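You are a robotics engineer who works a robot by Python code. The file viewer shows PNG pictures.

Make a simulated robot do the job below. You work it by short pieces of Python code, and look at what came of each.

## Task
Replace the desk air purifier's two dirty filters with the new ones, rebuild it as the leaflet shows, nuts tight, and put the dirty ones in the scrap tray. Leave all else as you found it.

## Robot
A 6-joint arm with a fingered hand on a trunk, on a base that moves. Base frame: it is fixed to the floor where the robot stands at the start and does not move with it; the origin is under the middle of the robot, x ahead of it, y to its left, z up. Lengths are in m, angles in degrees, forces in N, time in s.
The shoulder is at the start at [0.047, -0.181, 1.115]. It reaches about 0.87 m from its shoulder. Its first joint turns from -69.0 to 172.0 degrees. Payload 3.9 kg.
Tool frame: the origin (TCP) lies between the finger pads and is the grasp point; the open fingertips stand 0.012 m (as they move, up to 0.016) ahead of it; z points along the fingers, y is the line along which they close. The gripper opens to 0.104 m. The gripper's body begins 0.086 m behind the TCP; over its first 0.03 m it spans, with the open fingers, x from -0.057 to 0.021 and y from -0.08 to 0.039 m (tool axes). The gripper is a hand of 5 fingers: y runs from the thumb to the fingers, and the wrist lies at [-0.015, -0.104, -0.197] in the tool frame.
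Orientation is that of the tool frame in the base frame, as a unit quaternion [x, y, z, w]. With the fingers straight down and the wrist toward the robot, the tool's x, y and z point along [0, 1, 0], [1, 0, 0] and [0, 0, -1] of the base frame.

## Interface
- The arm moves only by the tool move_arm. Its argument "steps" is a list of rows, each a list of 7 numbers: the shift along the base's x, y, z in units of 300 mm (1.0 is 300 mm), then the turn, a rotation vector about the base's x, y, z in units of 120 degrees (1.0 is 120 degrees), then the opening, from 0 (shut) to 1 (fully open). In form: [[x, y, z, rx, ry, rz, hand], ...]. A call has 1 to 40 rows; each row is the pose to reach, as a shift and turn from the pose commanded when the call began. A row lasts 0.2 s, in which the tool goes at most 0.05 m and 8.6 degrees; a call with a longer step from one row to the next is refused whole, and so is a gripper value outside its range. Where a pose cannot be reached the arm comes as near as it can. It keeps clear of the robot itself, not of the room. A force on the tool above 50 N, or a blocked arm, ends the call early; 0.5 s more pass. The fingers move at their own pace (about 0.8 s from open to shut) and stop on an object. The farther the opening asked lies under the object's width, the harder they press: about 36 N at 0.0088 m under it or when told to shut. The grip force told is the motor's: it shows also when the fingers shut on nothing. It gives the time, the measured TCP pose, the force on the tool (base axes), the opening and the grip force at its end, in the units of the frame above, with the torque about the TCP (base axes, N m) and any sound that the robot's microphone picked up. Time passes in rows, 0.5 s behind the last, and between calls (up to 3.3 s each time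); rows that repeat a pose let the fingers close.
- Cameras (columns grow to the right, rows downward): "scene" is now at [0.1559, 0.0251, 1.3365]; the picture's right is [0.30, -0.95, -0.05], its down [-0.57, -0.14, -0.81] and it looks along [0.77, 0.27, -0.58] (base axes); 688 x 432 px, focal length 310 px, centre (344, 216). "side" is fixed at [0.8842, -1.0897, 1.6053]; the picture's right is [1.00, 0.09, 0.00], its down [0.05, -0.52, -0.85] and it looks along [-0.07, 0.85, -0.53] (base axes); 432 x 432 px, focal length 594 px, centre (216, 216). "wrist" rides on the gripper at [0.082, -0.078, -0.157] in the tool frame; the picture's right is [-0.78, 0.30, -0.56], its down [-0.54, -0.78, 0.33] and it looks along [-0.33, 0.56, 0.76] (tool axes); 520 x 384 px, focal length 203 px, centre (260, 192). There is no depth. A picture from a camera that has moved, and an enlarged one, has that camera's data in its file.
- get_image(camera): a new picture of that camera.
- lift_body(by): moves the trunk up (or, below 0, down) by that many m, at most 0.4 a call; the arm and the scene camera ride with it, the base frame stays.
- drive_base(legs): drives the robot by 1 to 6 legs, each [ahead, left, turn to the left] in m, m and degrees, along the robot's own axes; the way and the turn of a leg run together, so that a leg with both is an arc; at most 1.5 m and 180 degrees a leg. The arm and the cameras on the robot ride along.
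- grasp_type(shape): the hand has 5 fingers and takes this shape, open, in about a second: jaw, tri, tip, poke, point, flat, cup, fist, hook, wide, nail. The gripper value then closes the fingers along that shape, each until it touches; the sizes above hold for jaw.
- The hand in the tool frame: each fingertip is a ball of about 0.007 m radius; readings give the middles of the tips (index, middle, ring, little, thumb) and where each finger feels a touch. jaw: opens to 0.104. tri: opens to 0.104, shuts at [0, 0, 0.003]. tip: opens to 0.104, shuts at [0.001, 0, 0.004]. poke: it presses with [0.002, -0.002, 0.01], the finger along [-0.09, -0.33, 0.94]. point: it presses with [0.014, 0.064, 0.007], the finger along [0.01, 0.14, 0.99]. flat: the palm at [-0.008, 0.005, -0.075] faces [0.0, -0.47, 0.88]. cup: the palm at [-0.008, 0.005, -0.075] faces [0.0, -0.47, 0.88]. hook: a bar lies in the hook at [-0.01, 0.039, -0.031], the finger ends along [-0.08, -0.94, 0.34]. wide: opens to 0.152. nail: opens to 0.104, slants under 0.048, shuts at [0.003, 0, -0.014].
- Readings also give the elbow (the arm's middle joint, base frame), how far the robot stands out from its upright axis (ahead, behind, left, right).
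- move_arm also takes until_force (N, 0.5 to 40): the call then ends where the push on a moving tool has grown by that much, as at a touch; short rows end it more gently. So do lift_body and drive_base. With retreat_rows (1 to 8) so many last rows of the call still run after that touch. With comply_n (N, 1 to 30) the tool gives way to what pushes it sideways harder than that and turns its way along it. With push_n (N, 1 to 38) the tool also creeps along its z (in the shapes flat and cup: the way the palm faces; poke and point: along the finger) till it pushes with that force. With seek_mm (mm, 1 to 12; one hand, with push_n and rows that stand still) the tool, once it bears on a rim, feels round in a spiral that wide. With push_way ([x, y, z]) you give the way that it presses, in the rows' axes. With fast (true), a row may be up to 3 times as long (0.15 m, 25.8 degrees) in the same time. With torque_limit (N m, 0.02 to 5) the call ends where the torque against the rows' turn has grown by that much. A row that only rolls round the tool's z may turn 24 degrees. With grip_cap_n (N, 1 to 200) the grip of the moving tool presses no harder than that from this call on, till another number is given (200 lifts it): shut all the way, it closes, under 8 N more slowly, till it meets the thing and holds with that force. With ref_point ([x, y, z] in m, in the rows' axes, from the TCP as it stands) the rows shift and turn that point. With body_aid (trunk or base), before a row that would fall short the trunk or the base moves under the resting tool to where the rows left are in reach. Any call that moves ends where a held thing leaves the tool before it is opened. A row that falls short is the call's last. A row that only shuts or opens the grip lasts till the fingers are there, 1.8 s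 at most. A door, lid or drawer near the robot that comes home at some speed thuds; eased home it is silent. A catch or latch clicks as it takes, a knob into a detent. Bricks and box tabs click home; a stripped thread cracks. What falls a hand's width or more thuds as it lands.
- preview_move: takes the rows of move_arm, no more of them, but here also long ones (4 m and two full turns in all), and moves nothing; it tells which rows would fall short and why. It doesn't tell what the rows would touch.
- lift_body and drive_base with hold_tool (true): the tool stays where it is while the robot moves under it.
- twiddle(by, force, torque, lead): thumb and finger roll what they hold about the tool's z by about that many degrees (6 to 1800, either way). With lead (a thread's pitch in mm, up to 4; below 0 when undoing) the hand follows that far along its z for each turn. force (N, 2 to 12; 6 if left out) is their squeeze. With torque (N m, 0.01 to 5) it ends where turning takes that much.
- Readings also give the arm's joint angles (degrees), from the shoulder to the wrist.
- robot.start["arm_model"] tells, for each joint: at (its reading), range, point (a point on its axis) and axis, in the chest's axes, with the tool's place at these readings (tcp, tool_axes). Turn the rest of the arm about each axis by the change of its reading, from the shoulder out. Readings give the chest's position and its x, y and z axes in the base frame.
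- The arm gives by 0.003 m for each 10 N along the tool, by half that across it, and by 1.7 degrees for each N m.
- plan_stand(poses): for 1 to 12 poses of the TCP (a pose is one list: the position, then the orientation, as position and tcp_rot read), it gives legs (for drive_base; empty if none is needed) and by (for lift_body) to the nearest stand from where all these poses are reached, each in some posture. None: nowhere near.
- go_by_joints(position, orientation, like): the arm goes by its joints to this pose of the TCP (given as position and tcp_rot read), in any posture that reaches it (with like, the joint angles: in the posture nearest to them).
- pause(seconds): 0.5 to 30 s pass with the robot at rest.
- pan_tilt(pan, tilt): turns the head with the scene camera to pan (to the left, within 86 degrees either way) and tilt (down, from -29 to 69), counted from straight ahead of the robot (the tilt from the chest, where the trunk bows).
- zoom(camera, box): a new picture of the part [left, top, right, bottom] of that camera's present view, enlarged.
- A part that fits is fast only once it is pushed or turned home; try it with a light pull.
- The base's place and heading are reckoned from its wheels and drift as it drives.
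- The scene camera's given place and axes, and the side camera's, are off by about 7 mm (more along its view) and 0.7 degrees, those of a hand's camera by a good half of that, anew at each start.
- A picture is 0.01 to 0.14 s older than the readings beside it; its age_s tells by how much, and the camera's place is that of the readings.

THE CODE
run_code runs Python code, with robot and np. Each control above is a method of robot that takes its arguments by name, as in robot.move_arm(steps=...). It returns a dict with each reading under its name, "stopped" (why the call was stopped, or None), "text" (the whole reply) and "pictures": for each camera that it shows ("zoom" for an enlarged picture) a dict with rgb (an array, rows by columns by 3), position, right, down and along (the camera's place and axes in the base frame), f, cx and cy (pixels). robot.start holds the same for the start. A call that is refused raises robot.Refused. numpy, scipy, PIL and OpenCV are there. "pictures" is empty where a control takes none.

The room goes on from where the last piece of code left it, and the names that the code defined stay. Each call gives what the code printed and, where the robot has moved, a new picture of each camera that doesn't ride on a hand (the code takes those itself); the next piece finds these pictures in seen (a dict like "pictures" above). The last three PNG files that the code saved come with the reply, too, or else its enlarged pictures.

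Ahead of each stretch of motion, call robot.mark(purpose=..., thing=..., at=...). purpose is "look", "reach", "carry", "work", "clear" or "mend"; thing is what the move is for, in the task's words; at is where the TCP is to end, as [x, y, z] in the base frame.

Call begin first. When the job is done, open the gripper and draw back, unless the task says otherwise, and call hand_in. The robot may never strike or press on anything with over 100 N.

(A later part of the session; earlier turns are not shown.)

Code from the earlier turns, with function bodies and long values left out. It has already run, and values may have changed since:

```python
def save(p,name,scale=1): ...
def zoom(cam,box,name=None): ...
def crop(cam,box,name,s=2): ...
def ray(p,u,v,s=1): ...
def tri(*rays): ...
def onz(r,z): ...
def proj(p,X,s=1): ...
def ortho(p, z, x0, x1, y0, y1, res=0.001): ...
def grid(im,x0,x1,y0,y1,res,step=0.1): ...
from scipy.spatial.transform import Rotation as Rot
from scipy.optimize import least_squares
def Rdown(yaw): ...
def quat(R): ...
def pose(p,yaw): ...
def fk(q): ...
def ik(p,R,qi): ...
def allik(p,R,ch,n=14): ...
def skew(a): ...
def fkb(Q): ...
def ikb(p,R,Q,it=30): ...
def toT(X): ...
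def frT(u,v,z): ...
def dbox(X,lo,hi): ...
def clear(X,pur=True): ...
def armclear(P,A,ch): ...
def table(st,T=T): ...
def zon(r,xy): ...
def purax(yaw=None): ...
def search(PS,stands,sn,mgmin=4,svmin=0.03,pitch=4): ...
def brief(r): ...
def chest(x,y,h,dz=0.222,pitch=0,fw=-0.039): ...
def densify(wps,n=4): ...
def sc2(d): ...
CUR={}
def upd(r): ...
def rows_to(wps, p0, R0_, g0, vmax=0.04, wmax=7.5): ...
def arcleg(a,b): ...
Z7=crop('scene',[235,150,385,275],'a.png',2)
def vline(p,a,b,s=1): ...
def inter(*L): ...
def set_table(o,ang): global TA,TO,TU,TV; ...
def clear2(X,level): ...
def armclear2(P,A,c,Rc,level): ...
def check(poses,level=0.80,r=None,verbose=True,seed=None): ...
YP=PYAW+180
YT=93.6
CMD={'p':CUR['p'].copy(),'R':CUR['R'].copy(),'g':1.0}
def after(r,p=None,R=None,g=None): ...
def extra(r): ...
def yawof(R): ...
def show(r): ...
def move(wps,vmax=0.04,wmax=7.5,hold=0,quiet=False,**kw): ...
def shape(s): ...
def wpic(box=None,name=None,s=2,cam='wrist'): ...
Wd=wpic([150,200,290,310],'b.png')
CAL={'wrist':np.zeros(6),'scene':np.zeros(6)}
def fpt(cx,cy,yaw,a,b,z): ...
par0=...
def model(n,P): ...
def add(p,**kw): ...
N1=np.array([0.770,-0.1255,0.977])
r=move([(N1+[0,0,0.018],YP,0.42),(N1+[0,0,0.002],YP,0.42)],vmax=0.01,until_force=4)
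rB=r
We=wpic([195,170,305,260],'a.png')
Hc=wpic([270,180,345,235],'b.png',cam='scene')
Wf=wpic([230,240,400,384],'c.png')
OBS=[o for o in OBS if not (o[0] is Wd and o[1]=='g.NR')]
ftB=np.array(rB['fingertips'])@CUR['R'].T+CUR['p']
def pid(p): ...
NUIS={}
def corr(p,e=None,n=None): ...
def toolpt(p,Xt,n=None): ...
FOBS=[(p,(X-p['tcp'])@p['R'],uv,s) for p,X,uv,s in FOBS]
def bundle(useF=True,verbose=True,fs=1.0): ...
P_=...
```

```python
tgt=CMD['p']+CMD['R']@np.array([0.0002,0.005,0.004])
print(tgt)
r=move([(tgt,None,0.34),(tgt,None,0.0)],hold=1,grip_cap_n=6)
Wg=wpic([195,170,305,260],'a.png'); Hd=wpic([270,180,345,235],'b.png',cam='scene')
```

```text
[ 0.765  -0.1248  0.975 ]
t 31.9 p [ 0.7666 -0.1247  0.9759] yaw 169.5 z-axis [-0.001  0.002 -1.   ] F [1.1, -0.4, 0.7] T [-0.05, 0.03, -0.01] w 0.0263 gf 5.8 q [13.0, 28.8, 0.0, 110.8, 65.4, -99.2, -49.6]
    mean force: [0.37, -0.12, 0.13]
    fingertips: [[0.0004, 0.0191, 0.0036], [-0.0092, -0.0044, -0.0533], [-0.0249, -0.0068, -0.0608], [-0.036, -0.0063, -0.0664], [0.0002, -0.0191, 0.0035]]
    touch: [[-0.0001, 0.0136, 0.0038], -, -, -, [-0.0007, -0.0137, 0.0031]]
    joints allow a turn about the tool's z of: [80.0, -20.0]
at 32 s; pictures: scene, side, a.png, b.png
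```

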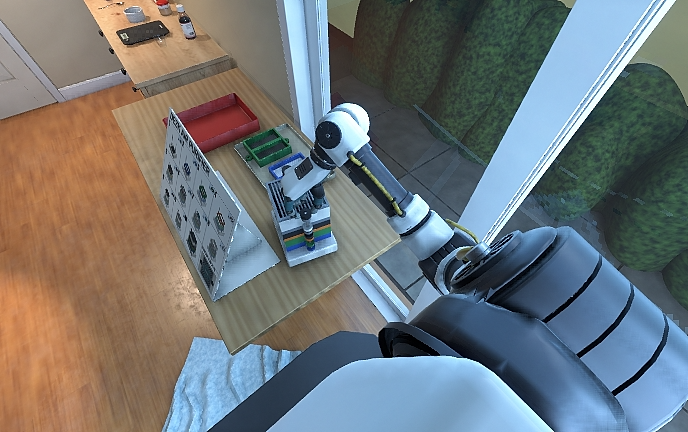

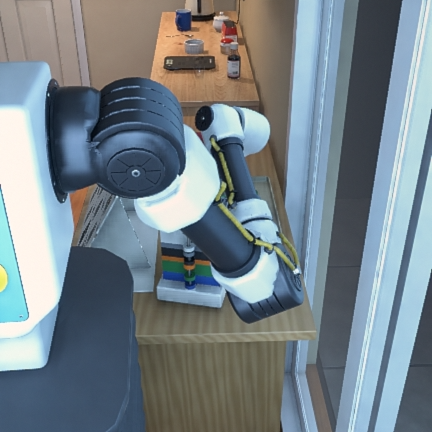

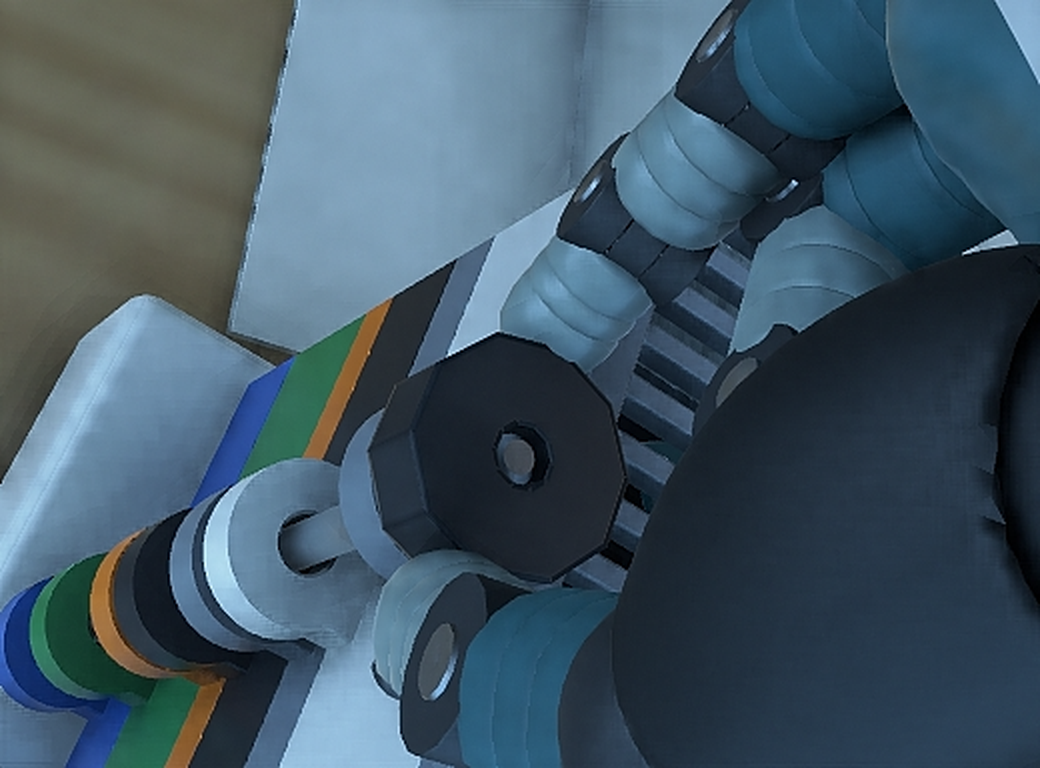

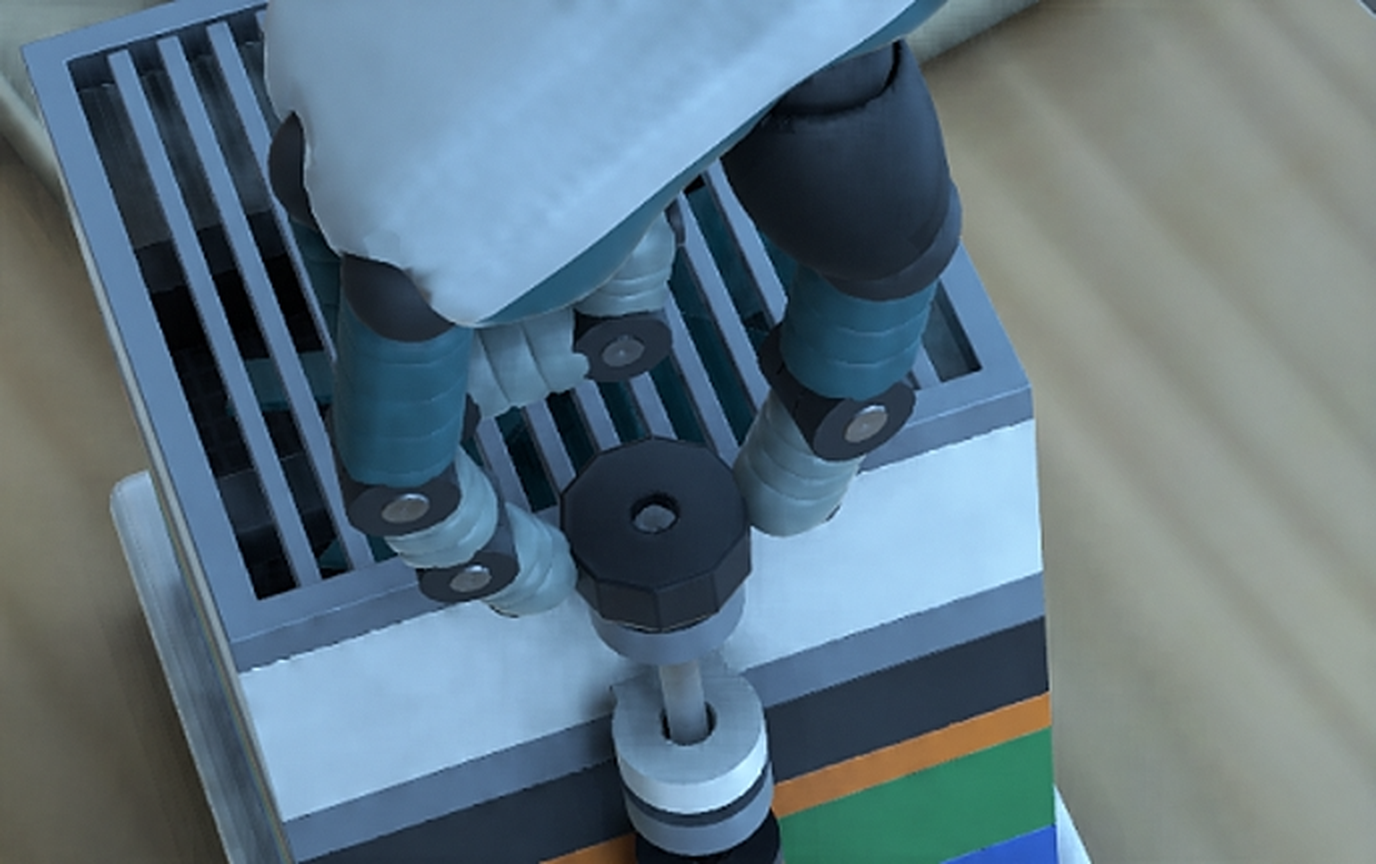

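```python
NUT1=dict(p=CMD['p'].copy(),meas=CUR['p'].copy(),pic=Wg,head=Hd)
robot.mark(purpose='work',thing='near nut',at=[0.766,-0.125,0.985])
r=robot.twiddle(by=-360,force=8,lead=-2); after(r); show(r)
Wh=wpic([195,170,305,260],'a.png'); He=wpic([270,180,345,235],'b.png',cam='scene')
```

```text
t 59.8 p [ 0.7699 -0.1274  0.9806] yaw 192.8 z-axis [-0.002 -0.006 -1.   ] F [-0.3, 0.6, -0.4] T [0.0, 0.02, 0.01] w 0.0 gf 12.3 q [20.8, 25.5, 0.0, 102.3, 69.8, -114.8, -69.1]
    mean force: [0.02, -0.05, 0.0]
    fingertips: [[0.0022, 0.0039, 0.0041], [-0.0089, -0.0028, -0.0584], [-0.0257, -0.0044, -0.066], [-0.0373, -0.0064, -0.07], [-0.0005, -0.0062, 0.0035]]
    fingers rolled: -61.0
    strokes: 2
    stopped: the grip shut on nothing
at 60 s; pictures: scene, side, a.png, b.png
```

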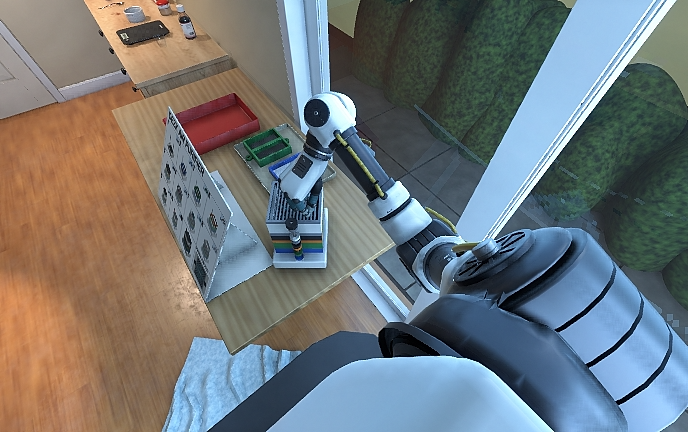

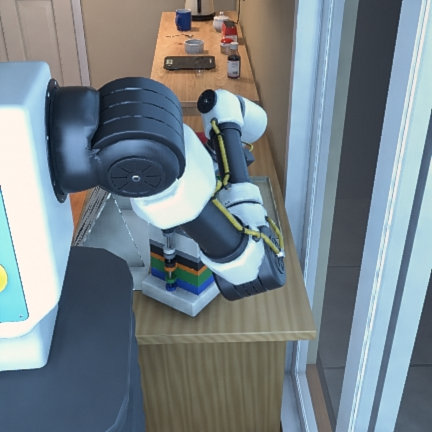

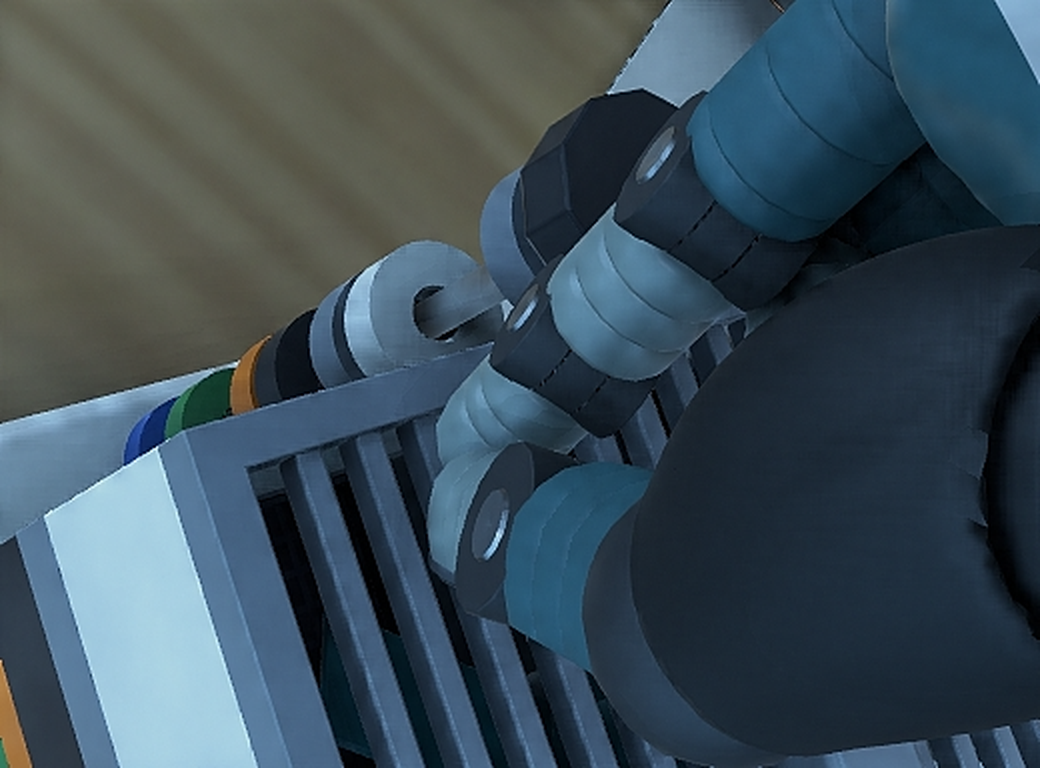

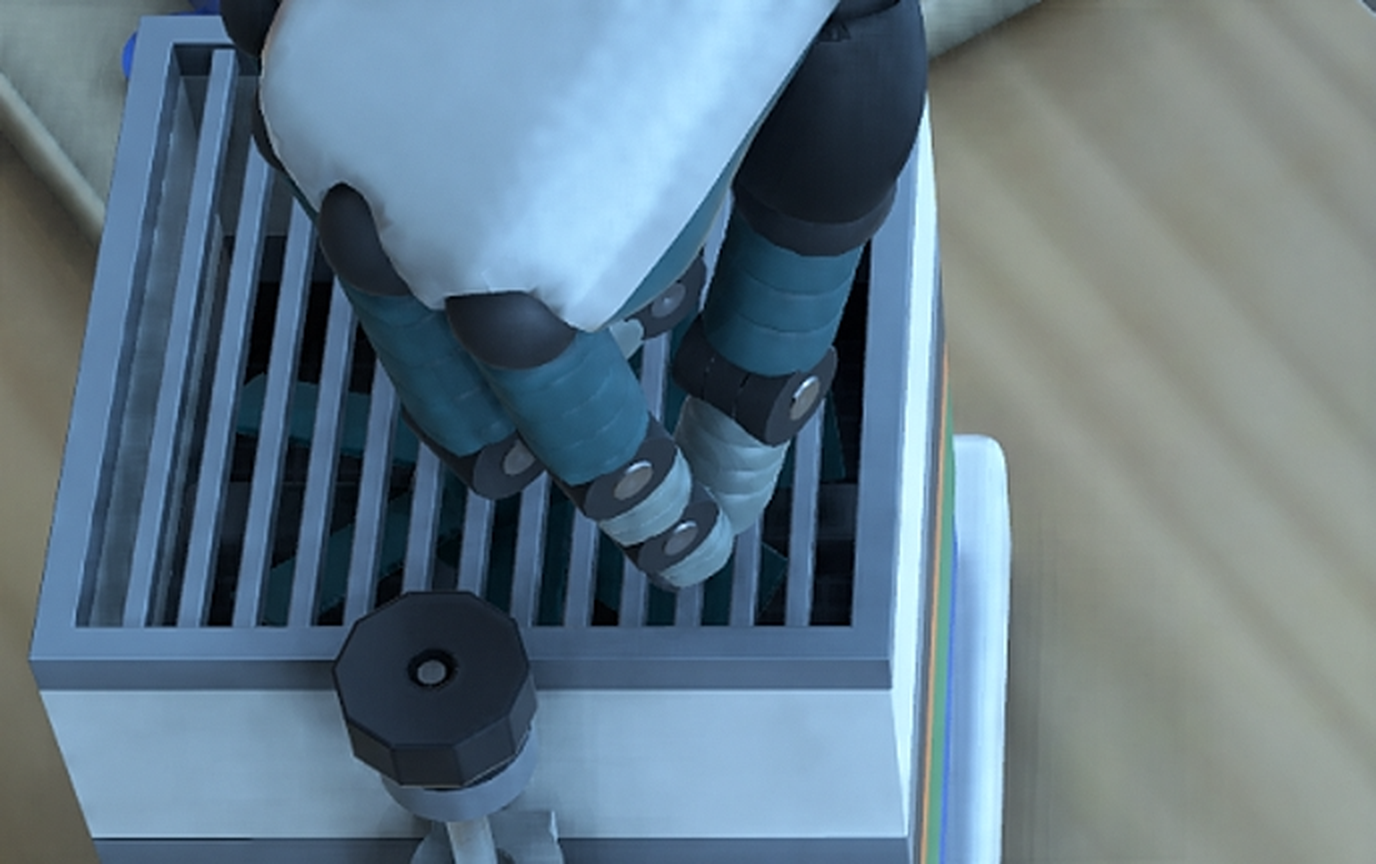

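```python
print(r['text'])
Hf=wpic([235,170,375,280],'a.png',cam='scene'); Wi=wpic(None,'b.png'); Sa=wpic([120,220,240,340],'c.png',cam='side')
```

```text
t: 59.8
position: [0.7699, -0.1274, 0.9806]
tcp_rot: [0.781, -0.624, 0.001, 0.003]
contact_force: [-0.3, 0.6, -0.4]
mean force: [0.02, -0.05, 0.0]
wrist_torque: [0.0, 0.02, 0.01]
gripper_width: 0.0
gripper_force: 12.3
shape: tip
fingertips: [[0.0022, 0.0039, 0.0041], [-0.0089, -0.0028, -0.0584], [-0.0257, -0.0044, -0.066], [-0.0373, -0.0064, -0.07], [-0.0005, -0.0062, 0.0035]]
joint angles: [20.8, 25.5, 0.0, 102.3, 69.8, -114.8, -69.1]
elbow: [0.8741, -0.3905, 1.0781]
trunk travel left (down, up): [-0.448, 0.009]
robot x, y, heading: [0.569, -0.5729, 96.7]
stands out: [0.49, 0.306, 0.284, 0.413]
chest position: [0.576, -0.6002, 1.3442]
chest axes: [[-0.1209, 0.9927, -0.0013], [-0.9927, -0.1209, 0.0029], [0.0027, 0.0016, 1.0]]
head pan, tilt: [-40.1, 55.1]
stops so far: 2
fingers rolled: -61.0
strokes: 2
stopped: the grip shut on nothing
at 60 s; pictures: a.png, b.png, c.png
```

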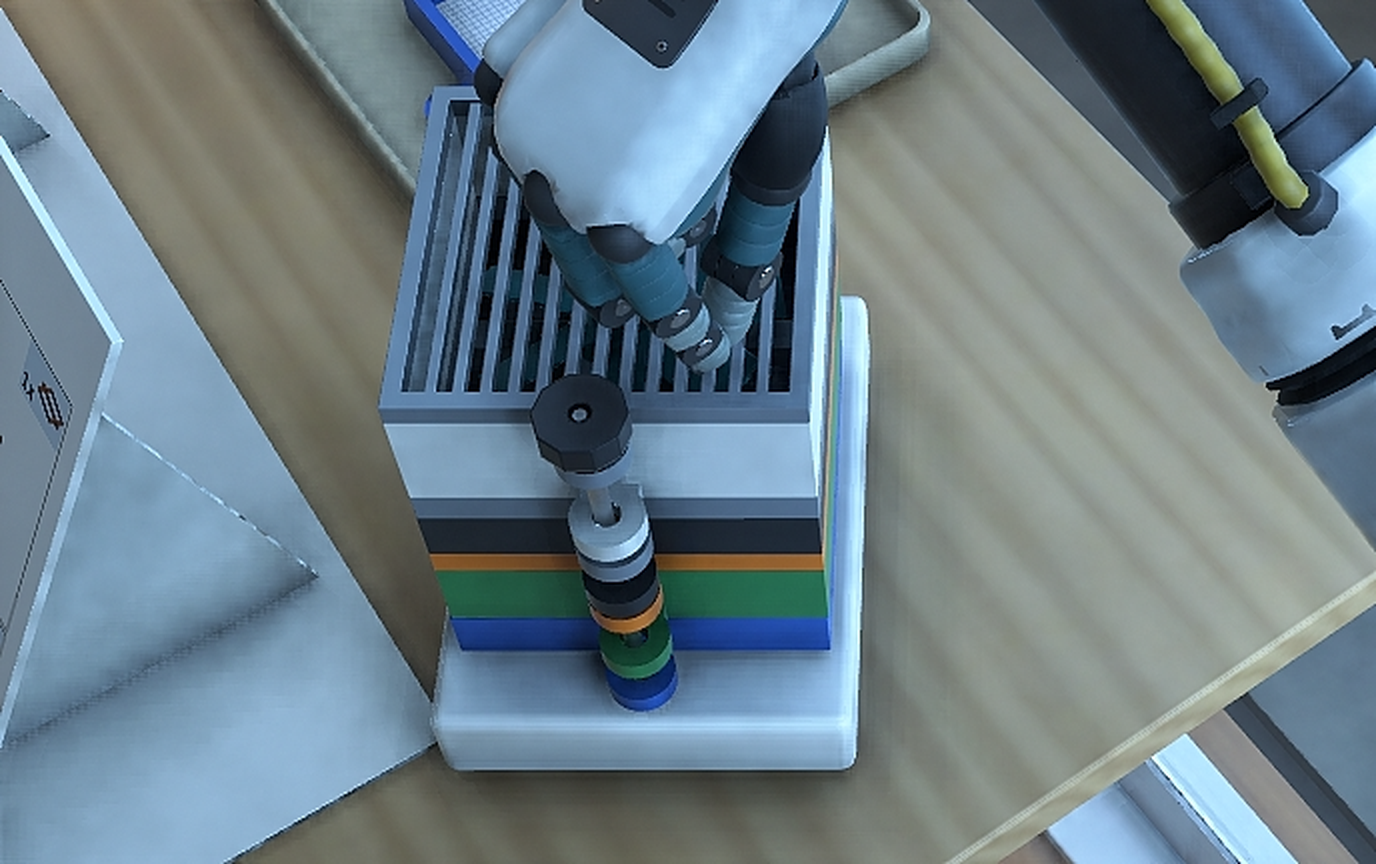

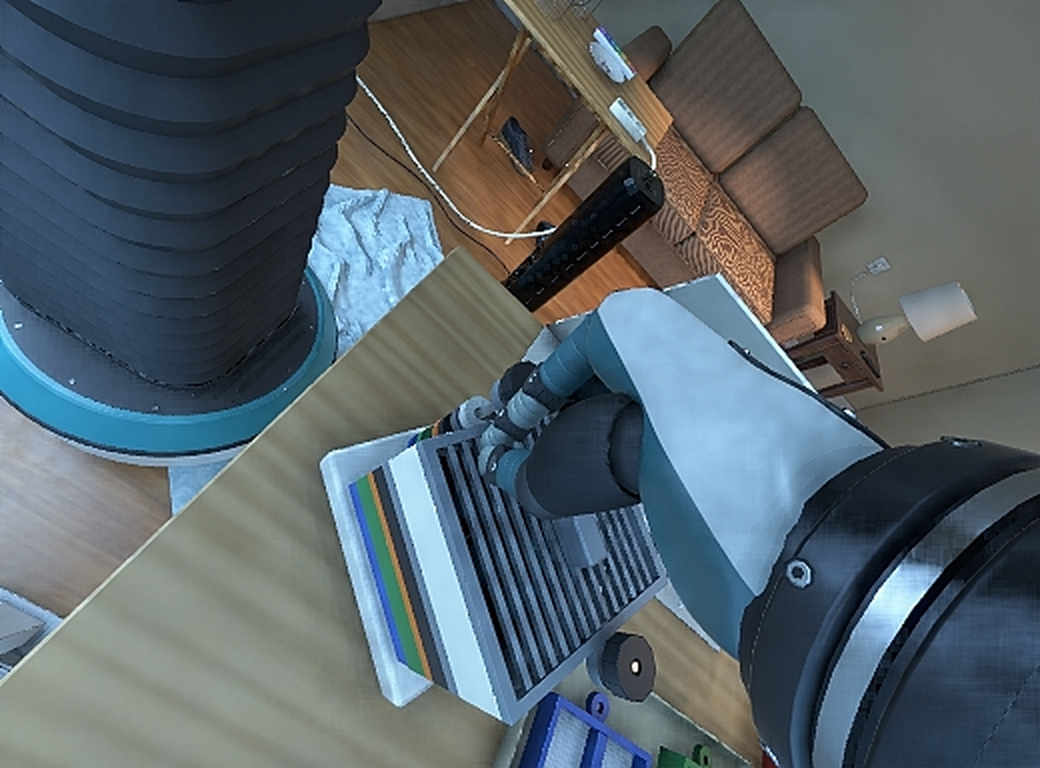

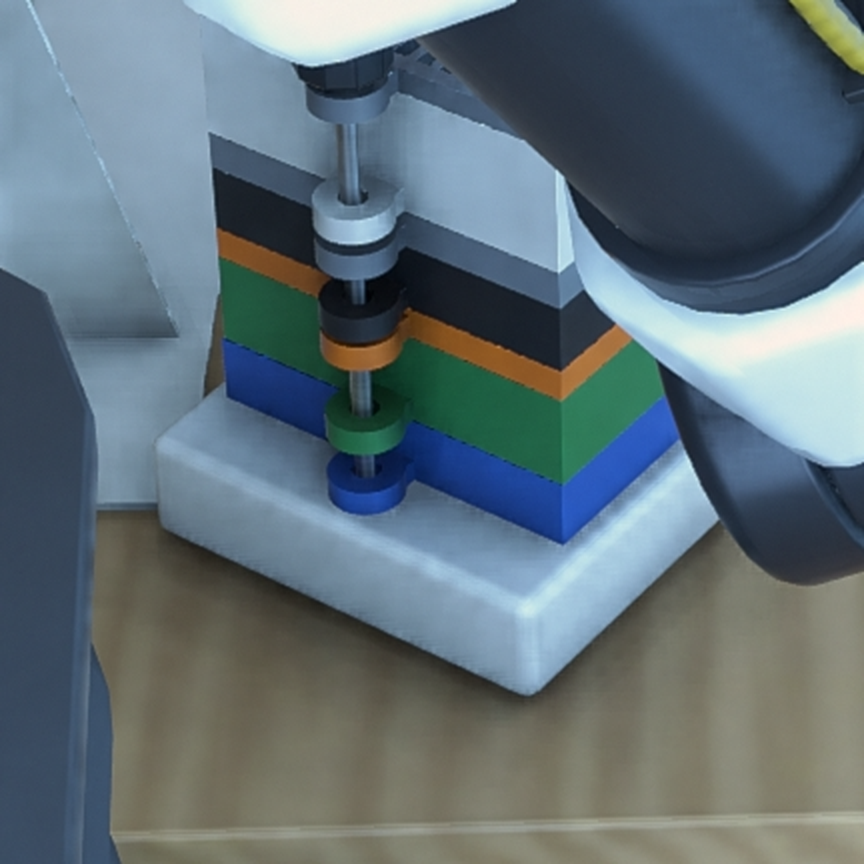

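```python
def fit_frame(obs,init,h=None,verbose=True,fixz=None):
    # obs: list of (pic,(a,b,dz),(u,v)); fits x,y,yaw,z
    def f(x):
        z=x[3] if fixz is None else fixz
        return np.concatenate([proj(corr(p),fpt(x[0],x[1],x[2],a,b,z+dz),2)-np.array(uv) for p,(a,b,dz),uv in obs])
    s=least_squares(f,init,x_scale=[.001,.001,1,.001])
    if verbose: print(s.x,'res',s.fun.round(1))
    return s.x
H=0.0615; D=0.0727; ZG=0.961; ZN=0.9755; ZB=0.819; ZT=0.783
x=fit_frame([(Hf,(-H,-H,0),(379,409)),(Hf,(H,-H,0),(808,407)),(Hf,(-H,H,0),(435,87)),(Hf,(0,-D,ZN-ZG),(579,413)),(Hf,(-H,-H,ZB-ZG),(462,650)),(Hf,(H,-H,ZB-ZG),(831,648)),
  (Wi,(0,D,ZN-ZG),(636,667)),(Wi,(H,H,0),(510,722)),(Wi,(H,-H,0),(423,445))],[0.76,-0.07,-30,ZG])
print('before',P_['px'],P_['py'],P_['pyaw'])
print('leaflet top near before/after',onz(ray(corr(Z7),213,424,2),1.047),onz(ray(corr(Hf),122,342,2),1.047))
print('support foot before/after',onz(ray(corr(Z7),359,633,2),ZT+.002),onz(ray(corr(Hf),318,576,2),ZT+.002))
Hg=wpic([160,95,300,305],'a.png',cam='scene')
```

```text
[  0.7664  -0.0704 -32.6605   0.9608] res [-1.8  0.2 -1.3  2.4 -2.   1.   2.7  0.   0.  -0.3 -0.5  1.5  0.1  2.8
  2.2  4.6 -1.5 -2.3]
before 0.7795109410646092 -0.053173486890370006 -10.495428543790657
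leaflet top near before/after [ 0.6429 -0.1038  1.047 ] [ 0.6263 -0.0998  1.047 ]
support foot before/after [ 0.6681 -0.0159  0.785 ] [ 0.6545 -0.0142  0.785 ]
at 60 s; pictures: a.png
```

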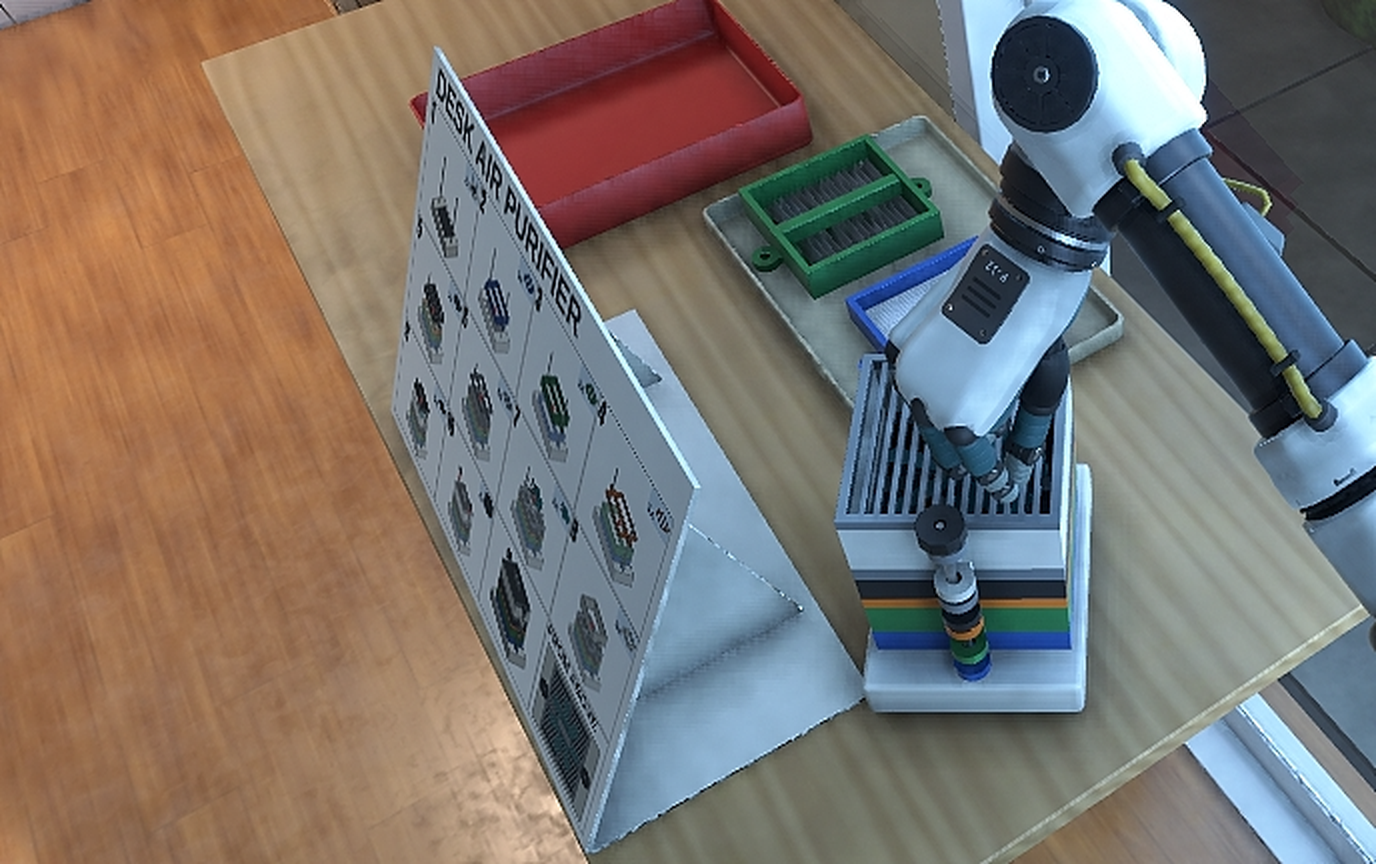

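```python
PUR=np.array([0.7664,-0.0704,-32.66]); PUR0=np.array([0.7795,-0.0532,-10.5])
def nutpos(s,P=None,z=ZN):
    P=PUR if P is None else P
    return fpt(P[0],P[1],P[2],0,s*D,z)
PC=np.r_[PUR0[:2],0]; PYAW=PUR0[2]
for P in (PUR,PUR0):
  for s in (-1,1):
    if P is PUR and s==1: continue
    print(P,s); check([(nutpos(s,P,0.978),yw) for yw in range(185,35,-15)],level=0.96)
```

```text
[  0.7664  -0.0704 -32.66  ] -1
[0.25  0.108 0.978] [  19.   19.    0.  107.   62. -112.  -62.] elT [ 0.35 -0.17  1.06] err 0.000 cl 0.124 mg 3 sv 0.095
[0.25  0.108 0.978] [  14.   21.    0.  113.   59. -104.  -49.] elT [ 0.36 -0.19  1.05] err 0.000 cl 0.124 mg 11 sv 0.088
[0.25  0.108 0.978] [  9.  20.   0. 118.  51. -97. -37.] elT [ 0.36 -0.22  1.04] err 0.000 cl 0.125 mg 18 sv 0.081
[0.25  0.108 0.978] [  6.  17.   0. 122.  40. -94. -25.] elT [ 0.34 -0.23  1.03] err 0.000 cl 0.126 mg 21 sv 0.076
[0.25  0.108 0.978] [  4.  10.   0. 125.  25. -93. -16.] elT [ 0.3  -0.25  1.02] err 0.000 cl 0.129 mg 19 sv 0.074
[0.25  0.108 0.978] [  3.   2.   0. 125.  10. -92.  -9.] elT [ 0.25 -0.25  1.02] err 0.000 cl 0.129 mg 19 sv 0.076
[0.25  0.108 0.978] [  3.  -6.   0. 124.  -6. -90.  -2.] elT [ 0.21 -0.26  1.02] err 0.000 cl 0.122 mg 17 sv 0.083
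[0.25  0.108 0.978] [  4. -14.   0. 121. -22. -87.   7.] elT [ 0.16 -0.26  1.03] err 0.000 cl 0.113 mg 9 sv 0.090
[0.25  0.108 0.978] [  5. -19.   0. 117. -35. -85.  19.] elT [ 0.13 -0.25  1.04] err 0.000 cl 0.103 mg 4 sv 0.095
[0.25  0.108 0.978] [  6. -22.   0. 112. -46. -86.  33.] elT [ 0.12 -0.25  1.04] err 0.000 cl 0.092 mg 1 sv 0.101
[  0.7795  -0.0532 -10.5   ] -1
[0.29  0.112 0.978] [  19.   27.    0.  104.   69. -109.  -64.] elT [ 0.39 -0.17  1.07] err 0.000 cl 0.110 mg 6 sv 0.094
[0.29  0.112 0.978] [ 14.  29.   0. 110.  66. -99. -50.] elT [ 0.4  -0.2   1.07] err 0.000 cl 0.095 mg 16 sv 0.088
[0.29  0.112 0.978] [  9.  30.   0. 115.  60. -91. -37.] elT [ 0.41 -0.22  1.07] err 0.000 cl 0.093 mg 24 sv 0.081
[0.29  0.112 0.978] [  5.  28.   0. 120.  49. -87. -23.] elT [ 0.4  -0.24  1.06] err 0.000 cl 0.106 mg 24 sv 0.075
[0.29  0.112 0.978] [  2.  23.   0. 123.  35. -86. -11.] elT [ 0.37 -0.25  1.04] err 0.000 cl 0.134 mg 21 sv 0.072
[0.29  0.112 0.978] [  2.  15.   0. 125.  20. -88.  -2.] elT [ 0.33 -0.26  1.03] err 0.000 cl 0.134 mg 19 sv 0.073
[0.29  0.112 0.978] [  2.   6.   0. 124.   4. -89.   5.] elT [ 0.28 -0.26  1.02] err 0.000 cl 0.134 mg 20 sv 0.078
[0.29  0.112 0.978] [  3.  -2.   0. 122. -12. -89.  13.] elT [ 0.23 -0.25  1.02] err 0.000 cl 0.133 mg 21 sv 0.087
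[0.29  0.112 0.978] [  5.  -9.   0. 118. -26. -89.  23.] elT [ 0.19 -0.25  1.02] err 0.000 cl 0.119 mg 14 sv 0.095
[0.29  0.112 0.978] [  7. -13.   0. 113. -38. -90.  35.] elT [ 0.17 -0.24  1.03] err 0.000 cl 0.101 mg 10 sv 0.102
[  0.7795  -0.0532 -10.5   ] 1
[0.325 0.253 0.978] [  53.   18.    0.   48.   49. -106.  -90.] elT [ 0.33 -0.03  1.18] err 0.000 cl 0.134 mg 9 sv 0.047
[0.325 0.253 0.978] [  44.   20.    0.   63.   52. -100.  -73.] elT [ 0.34 -0.06  1.14] err 0.000 cl 0.133 mg 15 sv 0.071
[0.325 0.253 0.978] [ 37.  21.   0.  74.  51. -93. -56.] elT [ 0.35 -0.08  1.12] err 0.000 cl 0.132 mg 22 sv 0.089
[0.325 0.253 0.978] [ 32.  20.   0.  83.  45. -87. -41.] elT [ 0.35 -0.11  1.1 ] err 0.000 cl 0.131 mg 28 sv 0.105
[0.325 0.253 0.978] [ 28.  18.   0.  89.  35. -83. -26.] elT [ 0.34 -0.12  1.08] err 0.000 cl 0.131 mg 32 sv 0.117
[0.325 0.253 0.978] [ 25.  15.   0.  92.  23. -81. -11.] elT [ 0.32 -0.13  1.07] err 0.000 cl 0.129 mg 34 sv 0.120
[0.325 0.253 0.978] [ 24.  10.   0.  93.   9. -80.   2.] elT [ 0.3  -0.14  1.06] err 0.000 cl 0.117 mg 33 sv 0.121
[0.325 0.253 0.978] [ 25.   6.   0.  91.  -4. -80.  16.] elT [ 0.27 -0.14  1.06] err 0.000 cl 0.093 mg 29 sv 0.123
[0.325 0.253 0.978] [ 26.   2.   0.  88. -17. -82.  29.] elT [ 0.25 -0.13  1.06] err 0.000 cl 0.071 mg 25 sv 0.125
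[0.325 0.253 0.978] [ 28.  -1.   0.  83. -27. -85.  43.] elT [ 0.23 -0.12  1.07] err 0.000 cl 0.053 mg 22 sv 0.126
at 60 s; pictures: none, as the robot has not moved
```

```python
def prev(wps,vmax=0.05,wmax=8.5):
    W=[];Rl=CMD['R']
    for p,R in wps: W.append((np.array(p,float),Rdown(R) if np.isscalar(R) else R,0.5))
    rows=rows_to(W,CMD['p'],CMD['R'],0.5,vmax,wmax)
    t=robot.preview_move(steps=rows)['text']; return '\n'.join(l for l in t.split('\n') if not l.startswith('fingertips'))
for P,s in ((PUR,-1),(PUR0,-1),(PUR0,1)):
    print(P,s,prev([(nutpos(s,P,0.978),yw) for yw in range(180,45,-10)],9,90))
P0=(PC+[0,0,1.005],169.5)
print('C',prev([P0,(frT(0.28,0.04,0.99),169.5),(frT(0.2,0.035,0.88),169.5),(frT(0.16,0.04,0.805),169.5),(frT(0.13,0.04,0.805),169.5)],9,90))
print('A',prev([P0,(frT(0.44,0.19,0.99),132),(frT(0.485,0.15,0.88),99),(frT(0.47,0.075,0.85),YT),(frT(0.47,0.075,0.80),YT),(frT(0.485,0.235,0.79),YT)],9,90))
print('low',prev([P0,(PC+[0,0,0.835],169.5)],0.05,90))
```

```text
[  0.7664  -0.0704 -32.66  ] -1 would fall short: row 9, 10, 11, 12, 13, 14 (row 9: the arm would meet the robot's body; short by 0.0 m and 5.0 degrees; another posture of the arm reaches the last pose; with body_aid the robot looks for a place from which the rows are in reach)
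[  0.7795  -0.0532 -10.5   ] -1 would fall short: row 12, 13, 14 (row 12: the arm would meet the robot's body; short by 0.0 m and 12.0 degrees; no clear posture reaches the last pose from here; it does with the base 0.071 m ahead and 0.071 to the left; it does with the tool turned by [-11.0, 10.0, 0.0] degrees about the base axes; with body_aid the robot looks for a place from which the rows are in reach)
[  0.7795  -0.0532 -10.5   ] 1 every row is in reach
C would fall short: row 4, 5 (row 4: the arm would meet the robot's body; short by 0.04 m and 0.0 degrees; another posture of the arm reaches the last pose; with body_aid the robot looks for a place from which the rows are in reach)
A every row is in reach
low every row is in reach
at 60 s; pictures: scene, side
```

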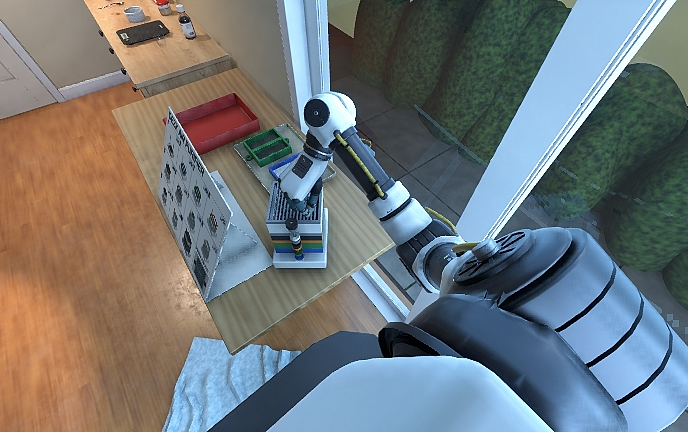

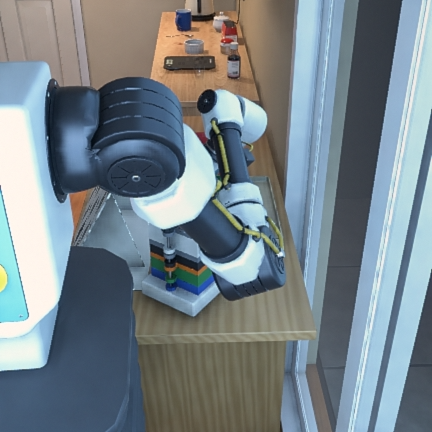

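```python
n=nutpos(-1)
robot.mark(purpose='mend',thing='purifier, shoved out of place',at=n.tolist())
r=move([(CMD['p']+[-0.004,0,0.016],186,0.1),(n+[0,0,0.02],147.3,0.42)],vmax=0.02,wmax=7,grip_cap_n=12)
r=move([(n+[-0.0008,0,0.0],147.3,0.40)],vmax=0.01,until_force=4)
Wj=wpic([195,170,305,260],'a.png'); Hh=wpic([255,190,330,245],'b.png',cam='scene')
```

```text
t 61.8 p [ 0.7269 -0.1324  0.9952] yaw 147.2 z-axis [-0.005 -0.003 -1.   ] F [0.7, 0.4, 0.4] T [0.01, 0.04, 0.03] w 0.0434 gf 0.0 q [8.5, 19.3, 0.0, 122.9, 46.4, -97.5, -27.9]
    fingertips: [[-0.0002, 0.0285, 0.0035], [-0.0092, -0.0039, -0.0472], [-0.0244, -0.0071, -0.0556], [-0.0374, -0.0074, -0.0613], [-0.0001, -0.0296, 0.0015]]
    joints allow a turn about the tool's z of: [40.0, -40.0]
t 63.0 p [ 0.7258 -0.133   0.974 ] yaw 147.4 z-axis [-0.001 -0.003 -1.   ] F [0.6, 0.4, -0.8] T [0.02, 0.03, 0.0] w 0.0437 gf 0.1 q [6.9, 17.9, 0.0, 120.9, 44.7, -95.3, -30.7]
    fingertips: [[0.0007, 0.0278, 0.0045], [-0.0092, -0.0039, -0.0472], [-0.0244, -0.0071, -0.0556], [-0.0374, -0.0074, -0.0613], [-0.0001, -0.0296, 0.0015]]
    joints allow a turn about the tool's z of: [40.0, -40.0]
at 63 s; pictures: scene, side, a.png, b.png
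```

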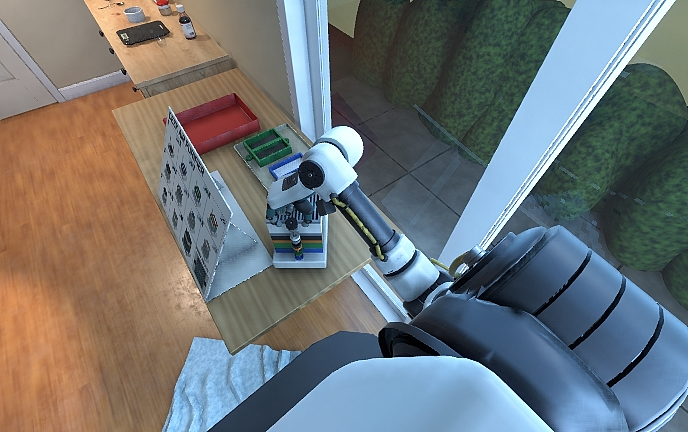

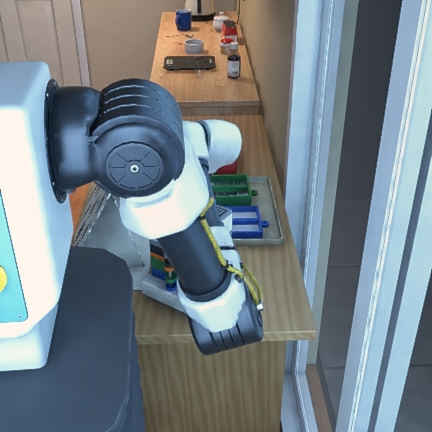

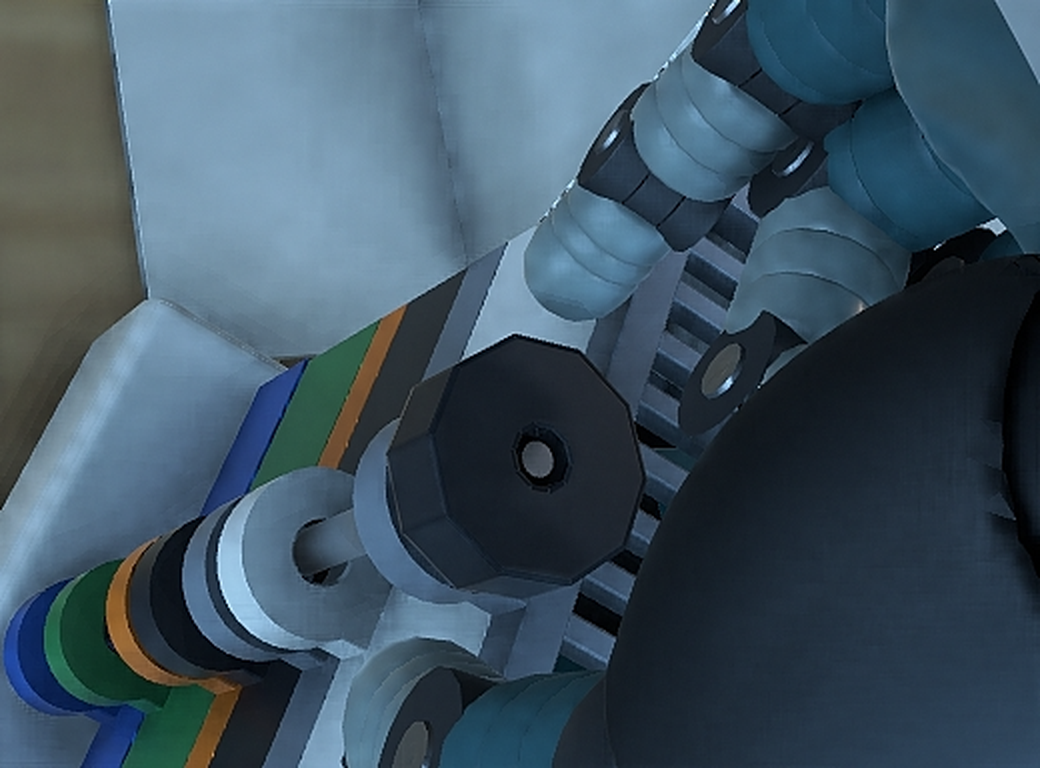

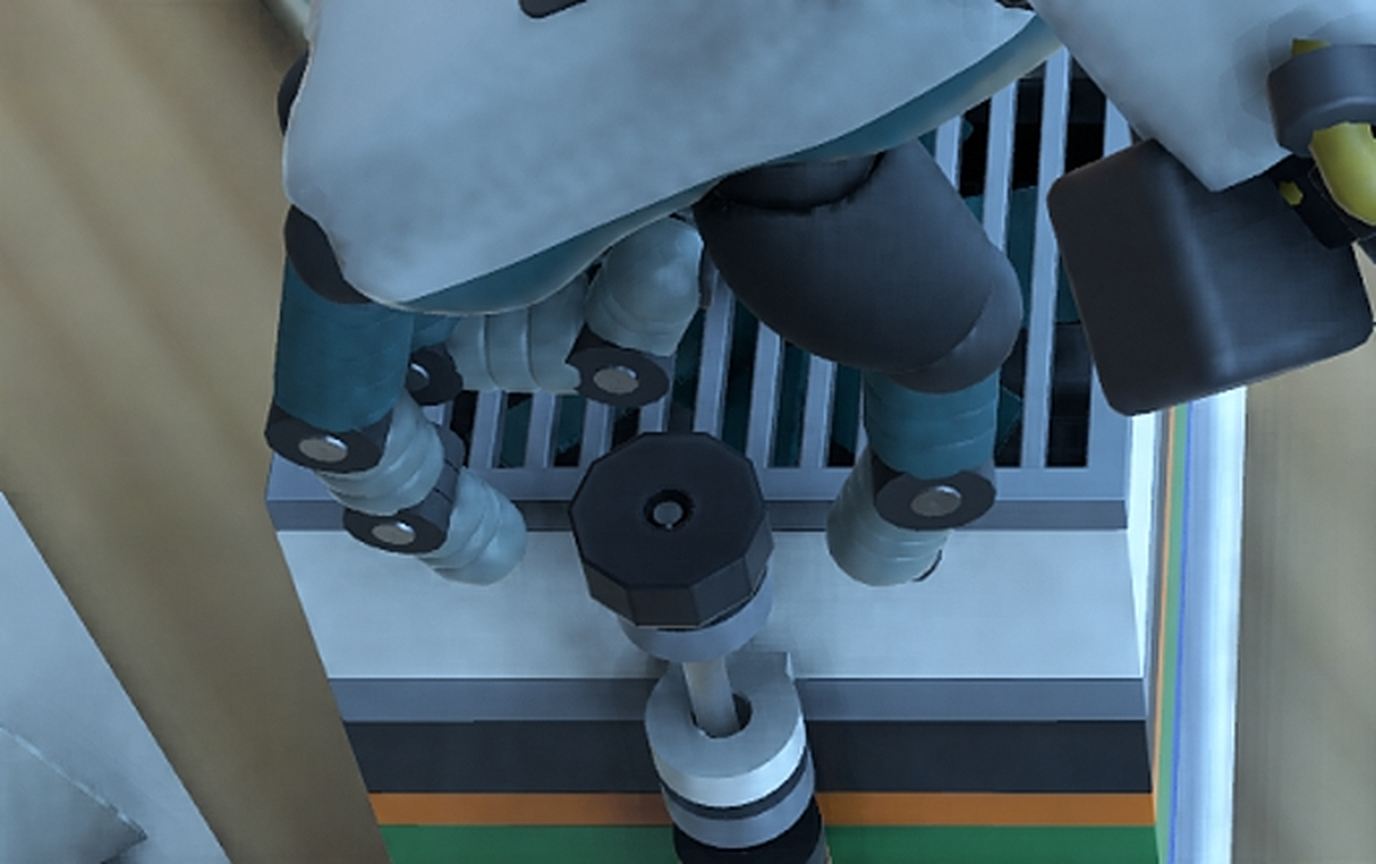

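```python
p0=CMD['p']+[0,0,0.001]
r=move([(p0,None,0.3),(p0,None,0.0)],hold=1,grip_cap_n=12)
p1=np.array([0.7655,-0.1248,p0[2]])
r=move([((p0+p1)/2,158)],vmax=0.004,hold=2)
Hi=wpic([235,170,375,280],'a.png',cam='scene')
```

```text
t 65.1 p [ 0.725  -0.1327  0.9761] yaw 147.4 z-axis [-0.004 -0.002 -1.   ] F [-2.4, 0.8, -0.5] T [0.01, 0.06, -0.01] w 0.0246 gf 8.9 q [7.0, 17.9, 0.0, 121.0, 44.8, -95.4, -30.6]
    mean force: [-1.91, 0.34, -0.19]
    fingertips: [[0.0002, 0.0179, 0.0043], [-0.0087, -0.0037, -0.0529], [-0.0243, -0.0069, -0.0607], [-0.0363, -0.0086, -0.0663], [-0.0001, -0.0197, 0.0035]]
    touch: [[-0.002, 0.014, 0.0044], -, -, -, [-0.0022, -0.0138, 0.0032]]
    joints allow a turn about the tool's z of: [40.0, -40.0]
t 67.1 p [ 0.745  -0.1254  0.9749] yaw 157.7 z-axis [-0.003  0.008 -1.   ] F [-1.4, 7.1, -0.3] T [0.04, -0.02, -0.07] w 0.0116 gf 12.3 q [9.4, 24.8, 0.0, 116.9, 56.0, -95.5, -38.7]
    mean force: [-3.48, 6.42, 0.07]
    fingertips: [[0.0009, 0.0071, 0.0029], [-0.0083, -0.0013, -0.0576], [-0.0256, -0.0042, -0.0653], [-0.0372, -0.0064, -0.0702], [-0.0003, -0.0021, -0.0002]]
    touch: [[0.0062, 0.0063, 0.003], -, -, -, [0.006, 0.001, -0.0005]]
    joints allow a turn about the tool's z of: [60.0, -30.0]
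at 67 s; pictures: scene, side, a.png
```

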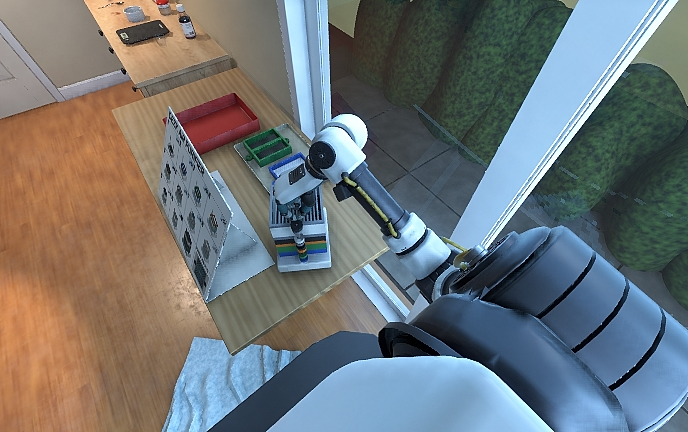

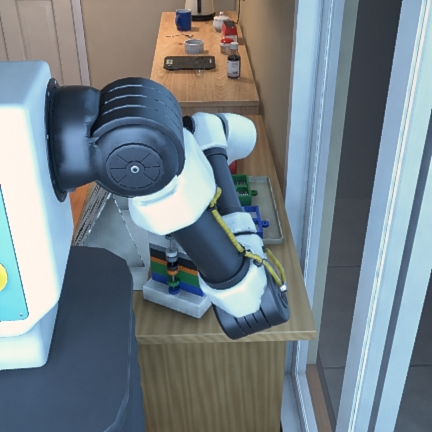

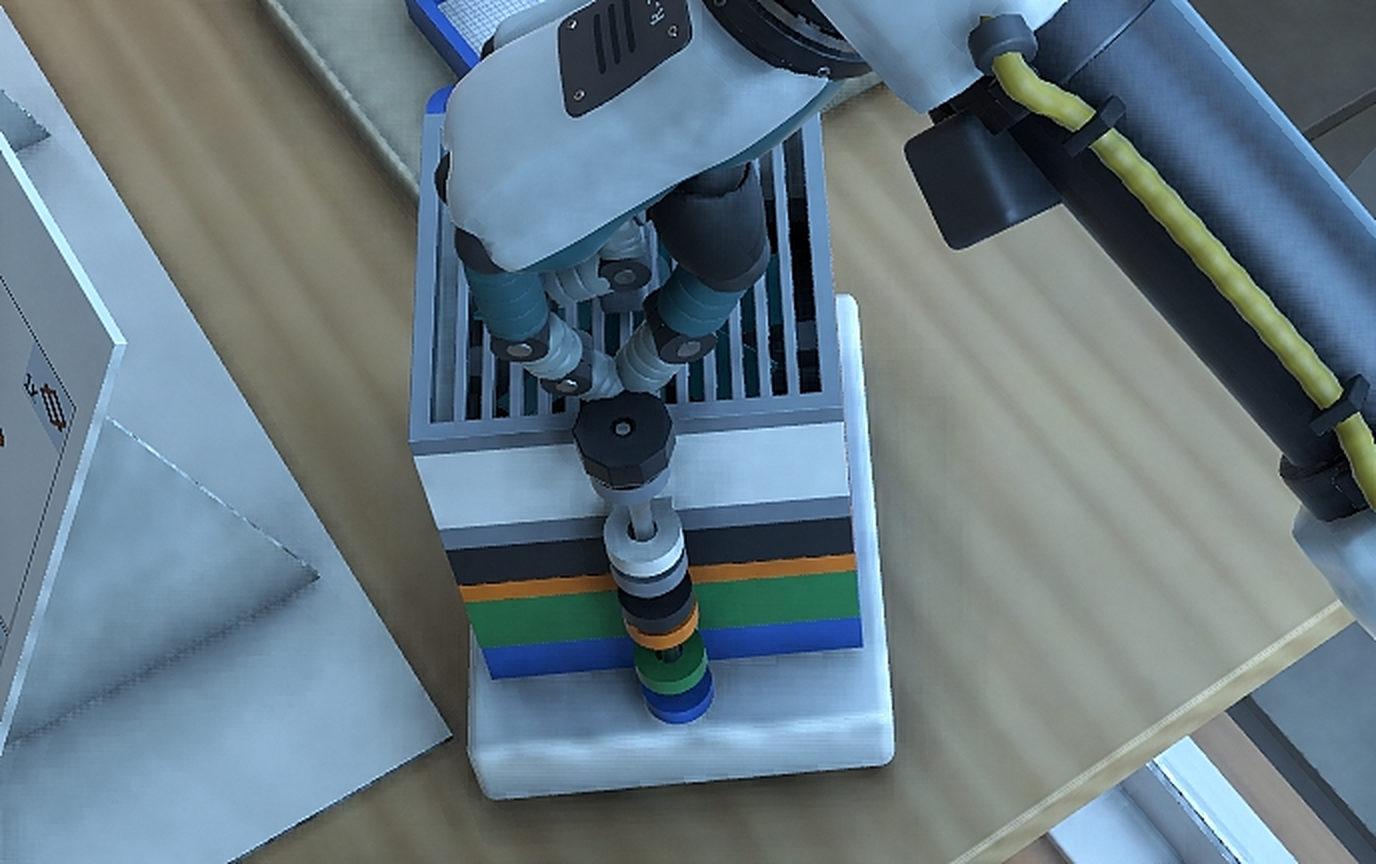

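```python
r=move([(CMD['p']+[0,0.002,0.0],None,0.3),(CMD['p']+[0,0.002,0.018],None,0.45)],vmax=0.02)
shape('tri')
Hj=wpic([235,170,375,280],'a.png',cam='scene'); Wk=wpic([130,160,400,384],'b.png')
```

```text
t 68.1 p [ 0.746  -0.1266  0.9952] yaw 157.8 z-axis [-0.002  0.003 -1.   ] F [0.1, 0.3, -0.1] T [0.0, 0.05, -0.01] w 0.0444 gf 0.1 q [10.9, 25.9, 0.0, 118.3, 57.7, -97.4, -36.3]
    fingertips: [[-0.0002, 0.0334, 0.0044], [-0.0088, -0.0045, -0.0479], [-0.0252, -0.007, -0.056], [-0.0356, -0.0081, -0.0634], [-0.0003, -0.0307, 0.0033]]
    joints allow a turn about the tool's z of: [60.0, -30.0]
t 69.0 p [ 0.7462 -0.1272  0.9942] yaw 157.8 z-axis [-0.002  0.003 -1.   ] F [-0.2, -0.4, 0.0] T [-0.02, 0.02, 0.02] w 0.0948 gf 0.0 q [10.9, 25.9, 0.0, 118.2, 57.7, -97.3, -36.4]
    fingertips: [[0.0076, 0.0558, 0.0034], [-0.0102, 0.0526, 0.0039], [-0.0252, -0.007, -0.056], [-0.0357, -0.0077, -0.0623], [-0.0002, -0.0586, 0.0015]]
at 70 s; pictures: scene, side, a.png, b.png
```

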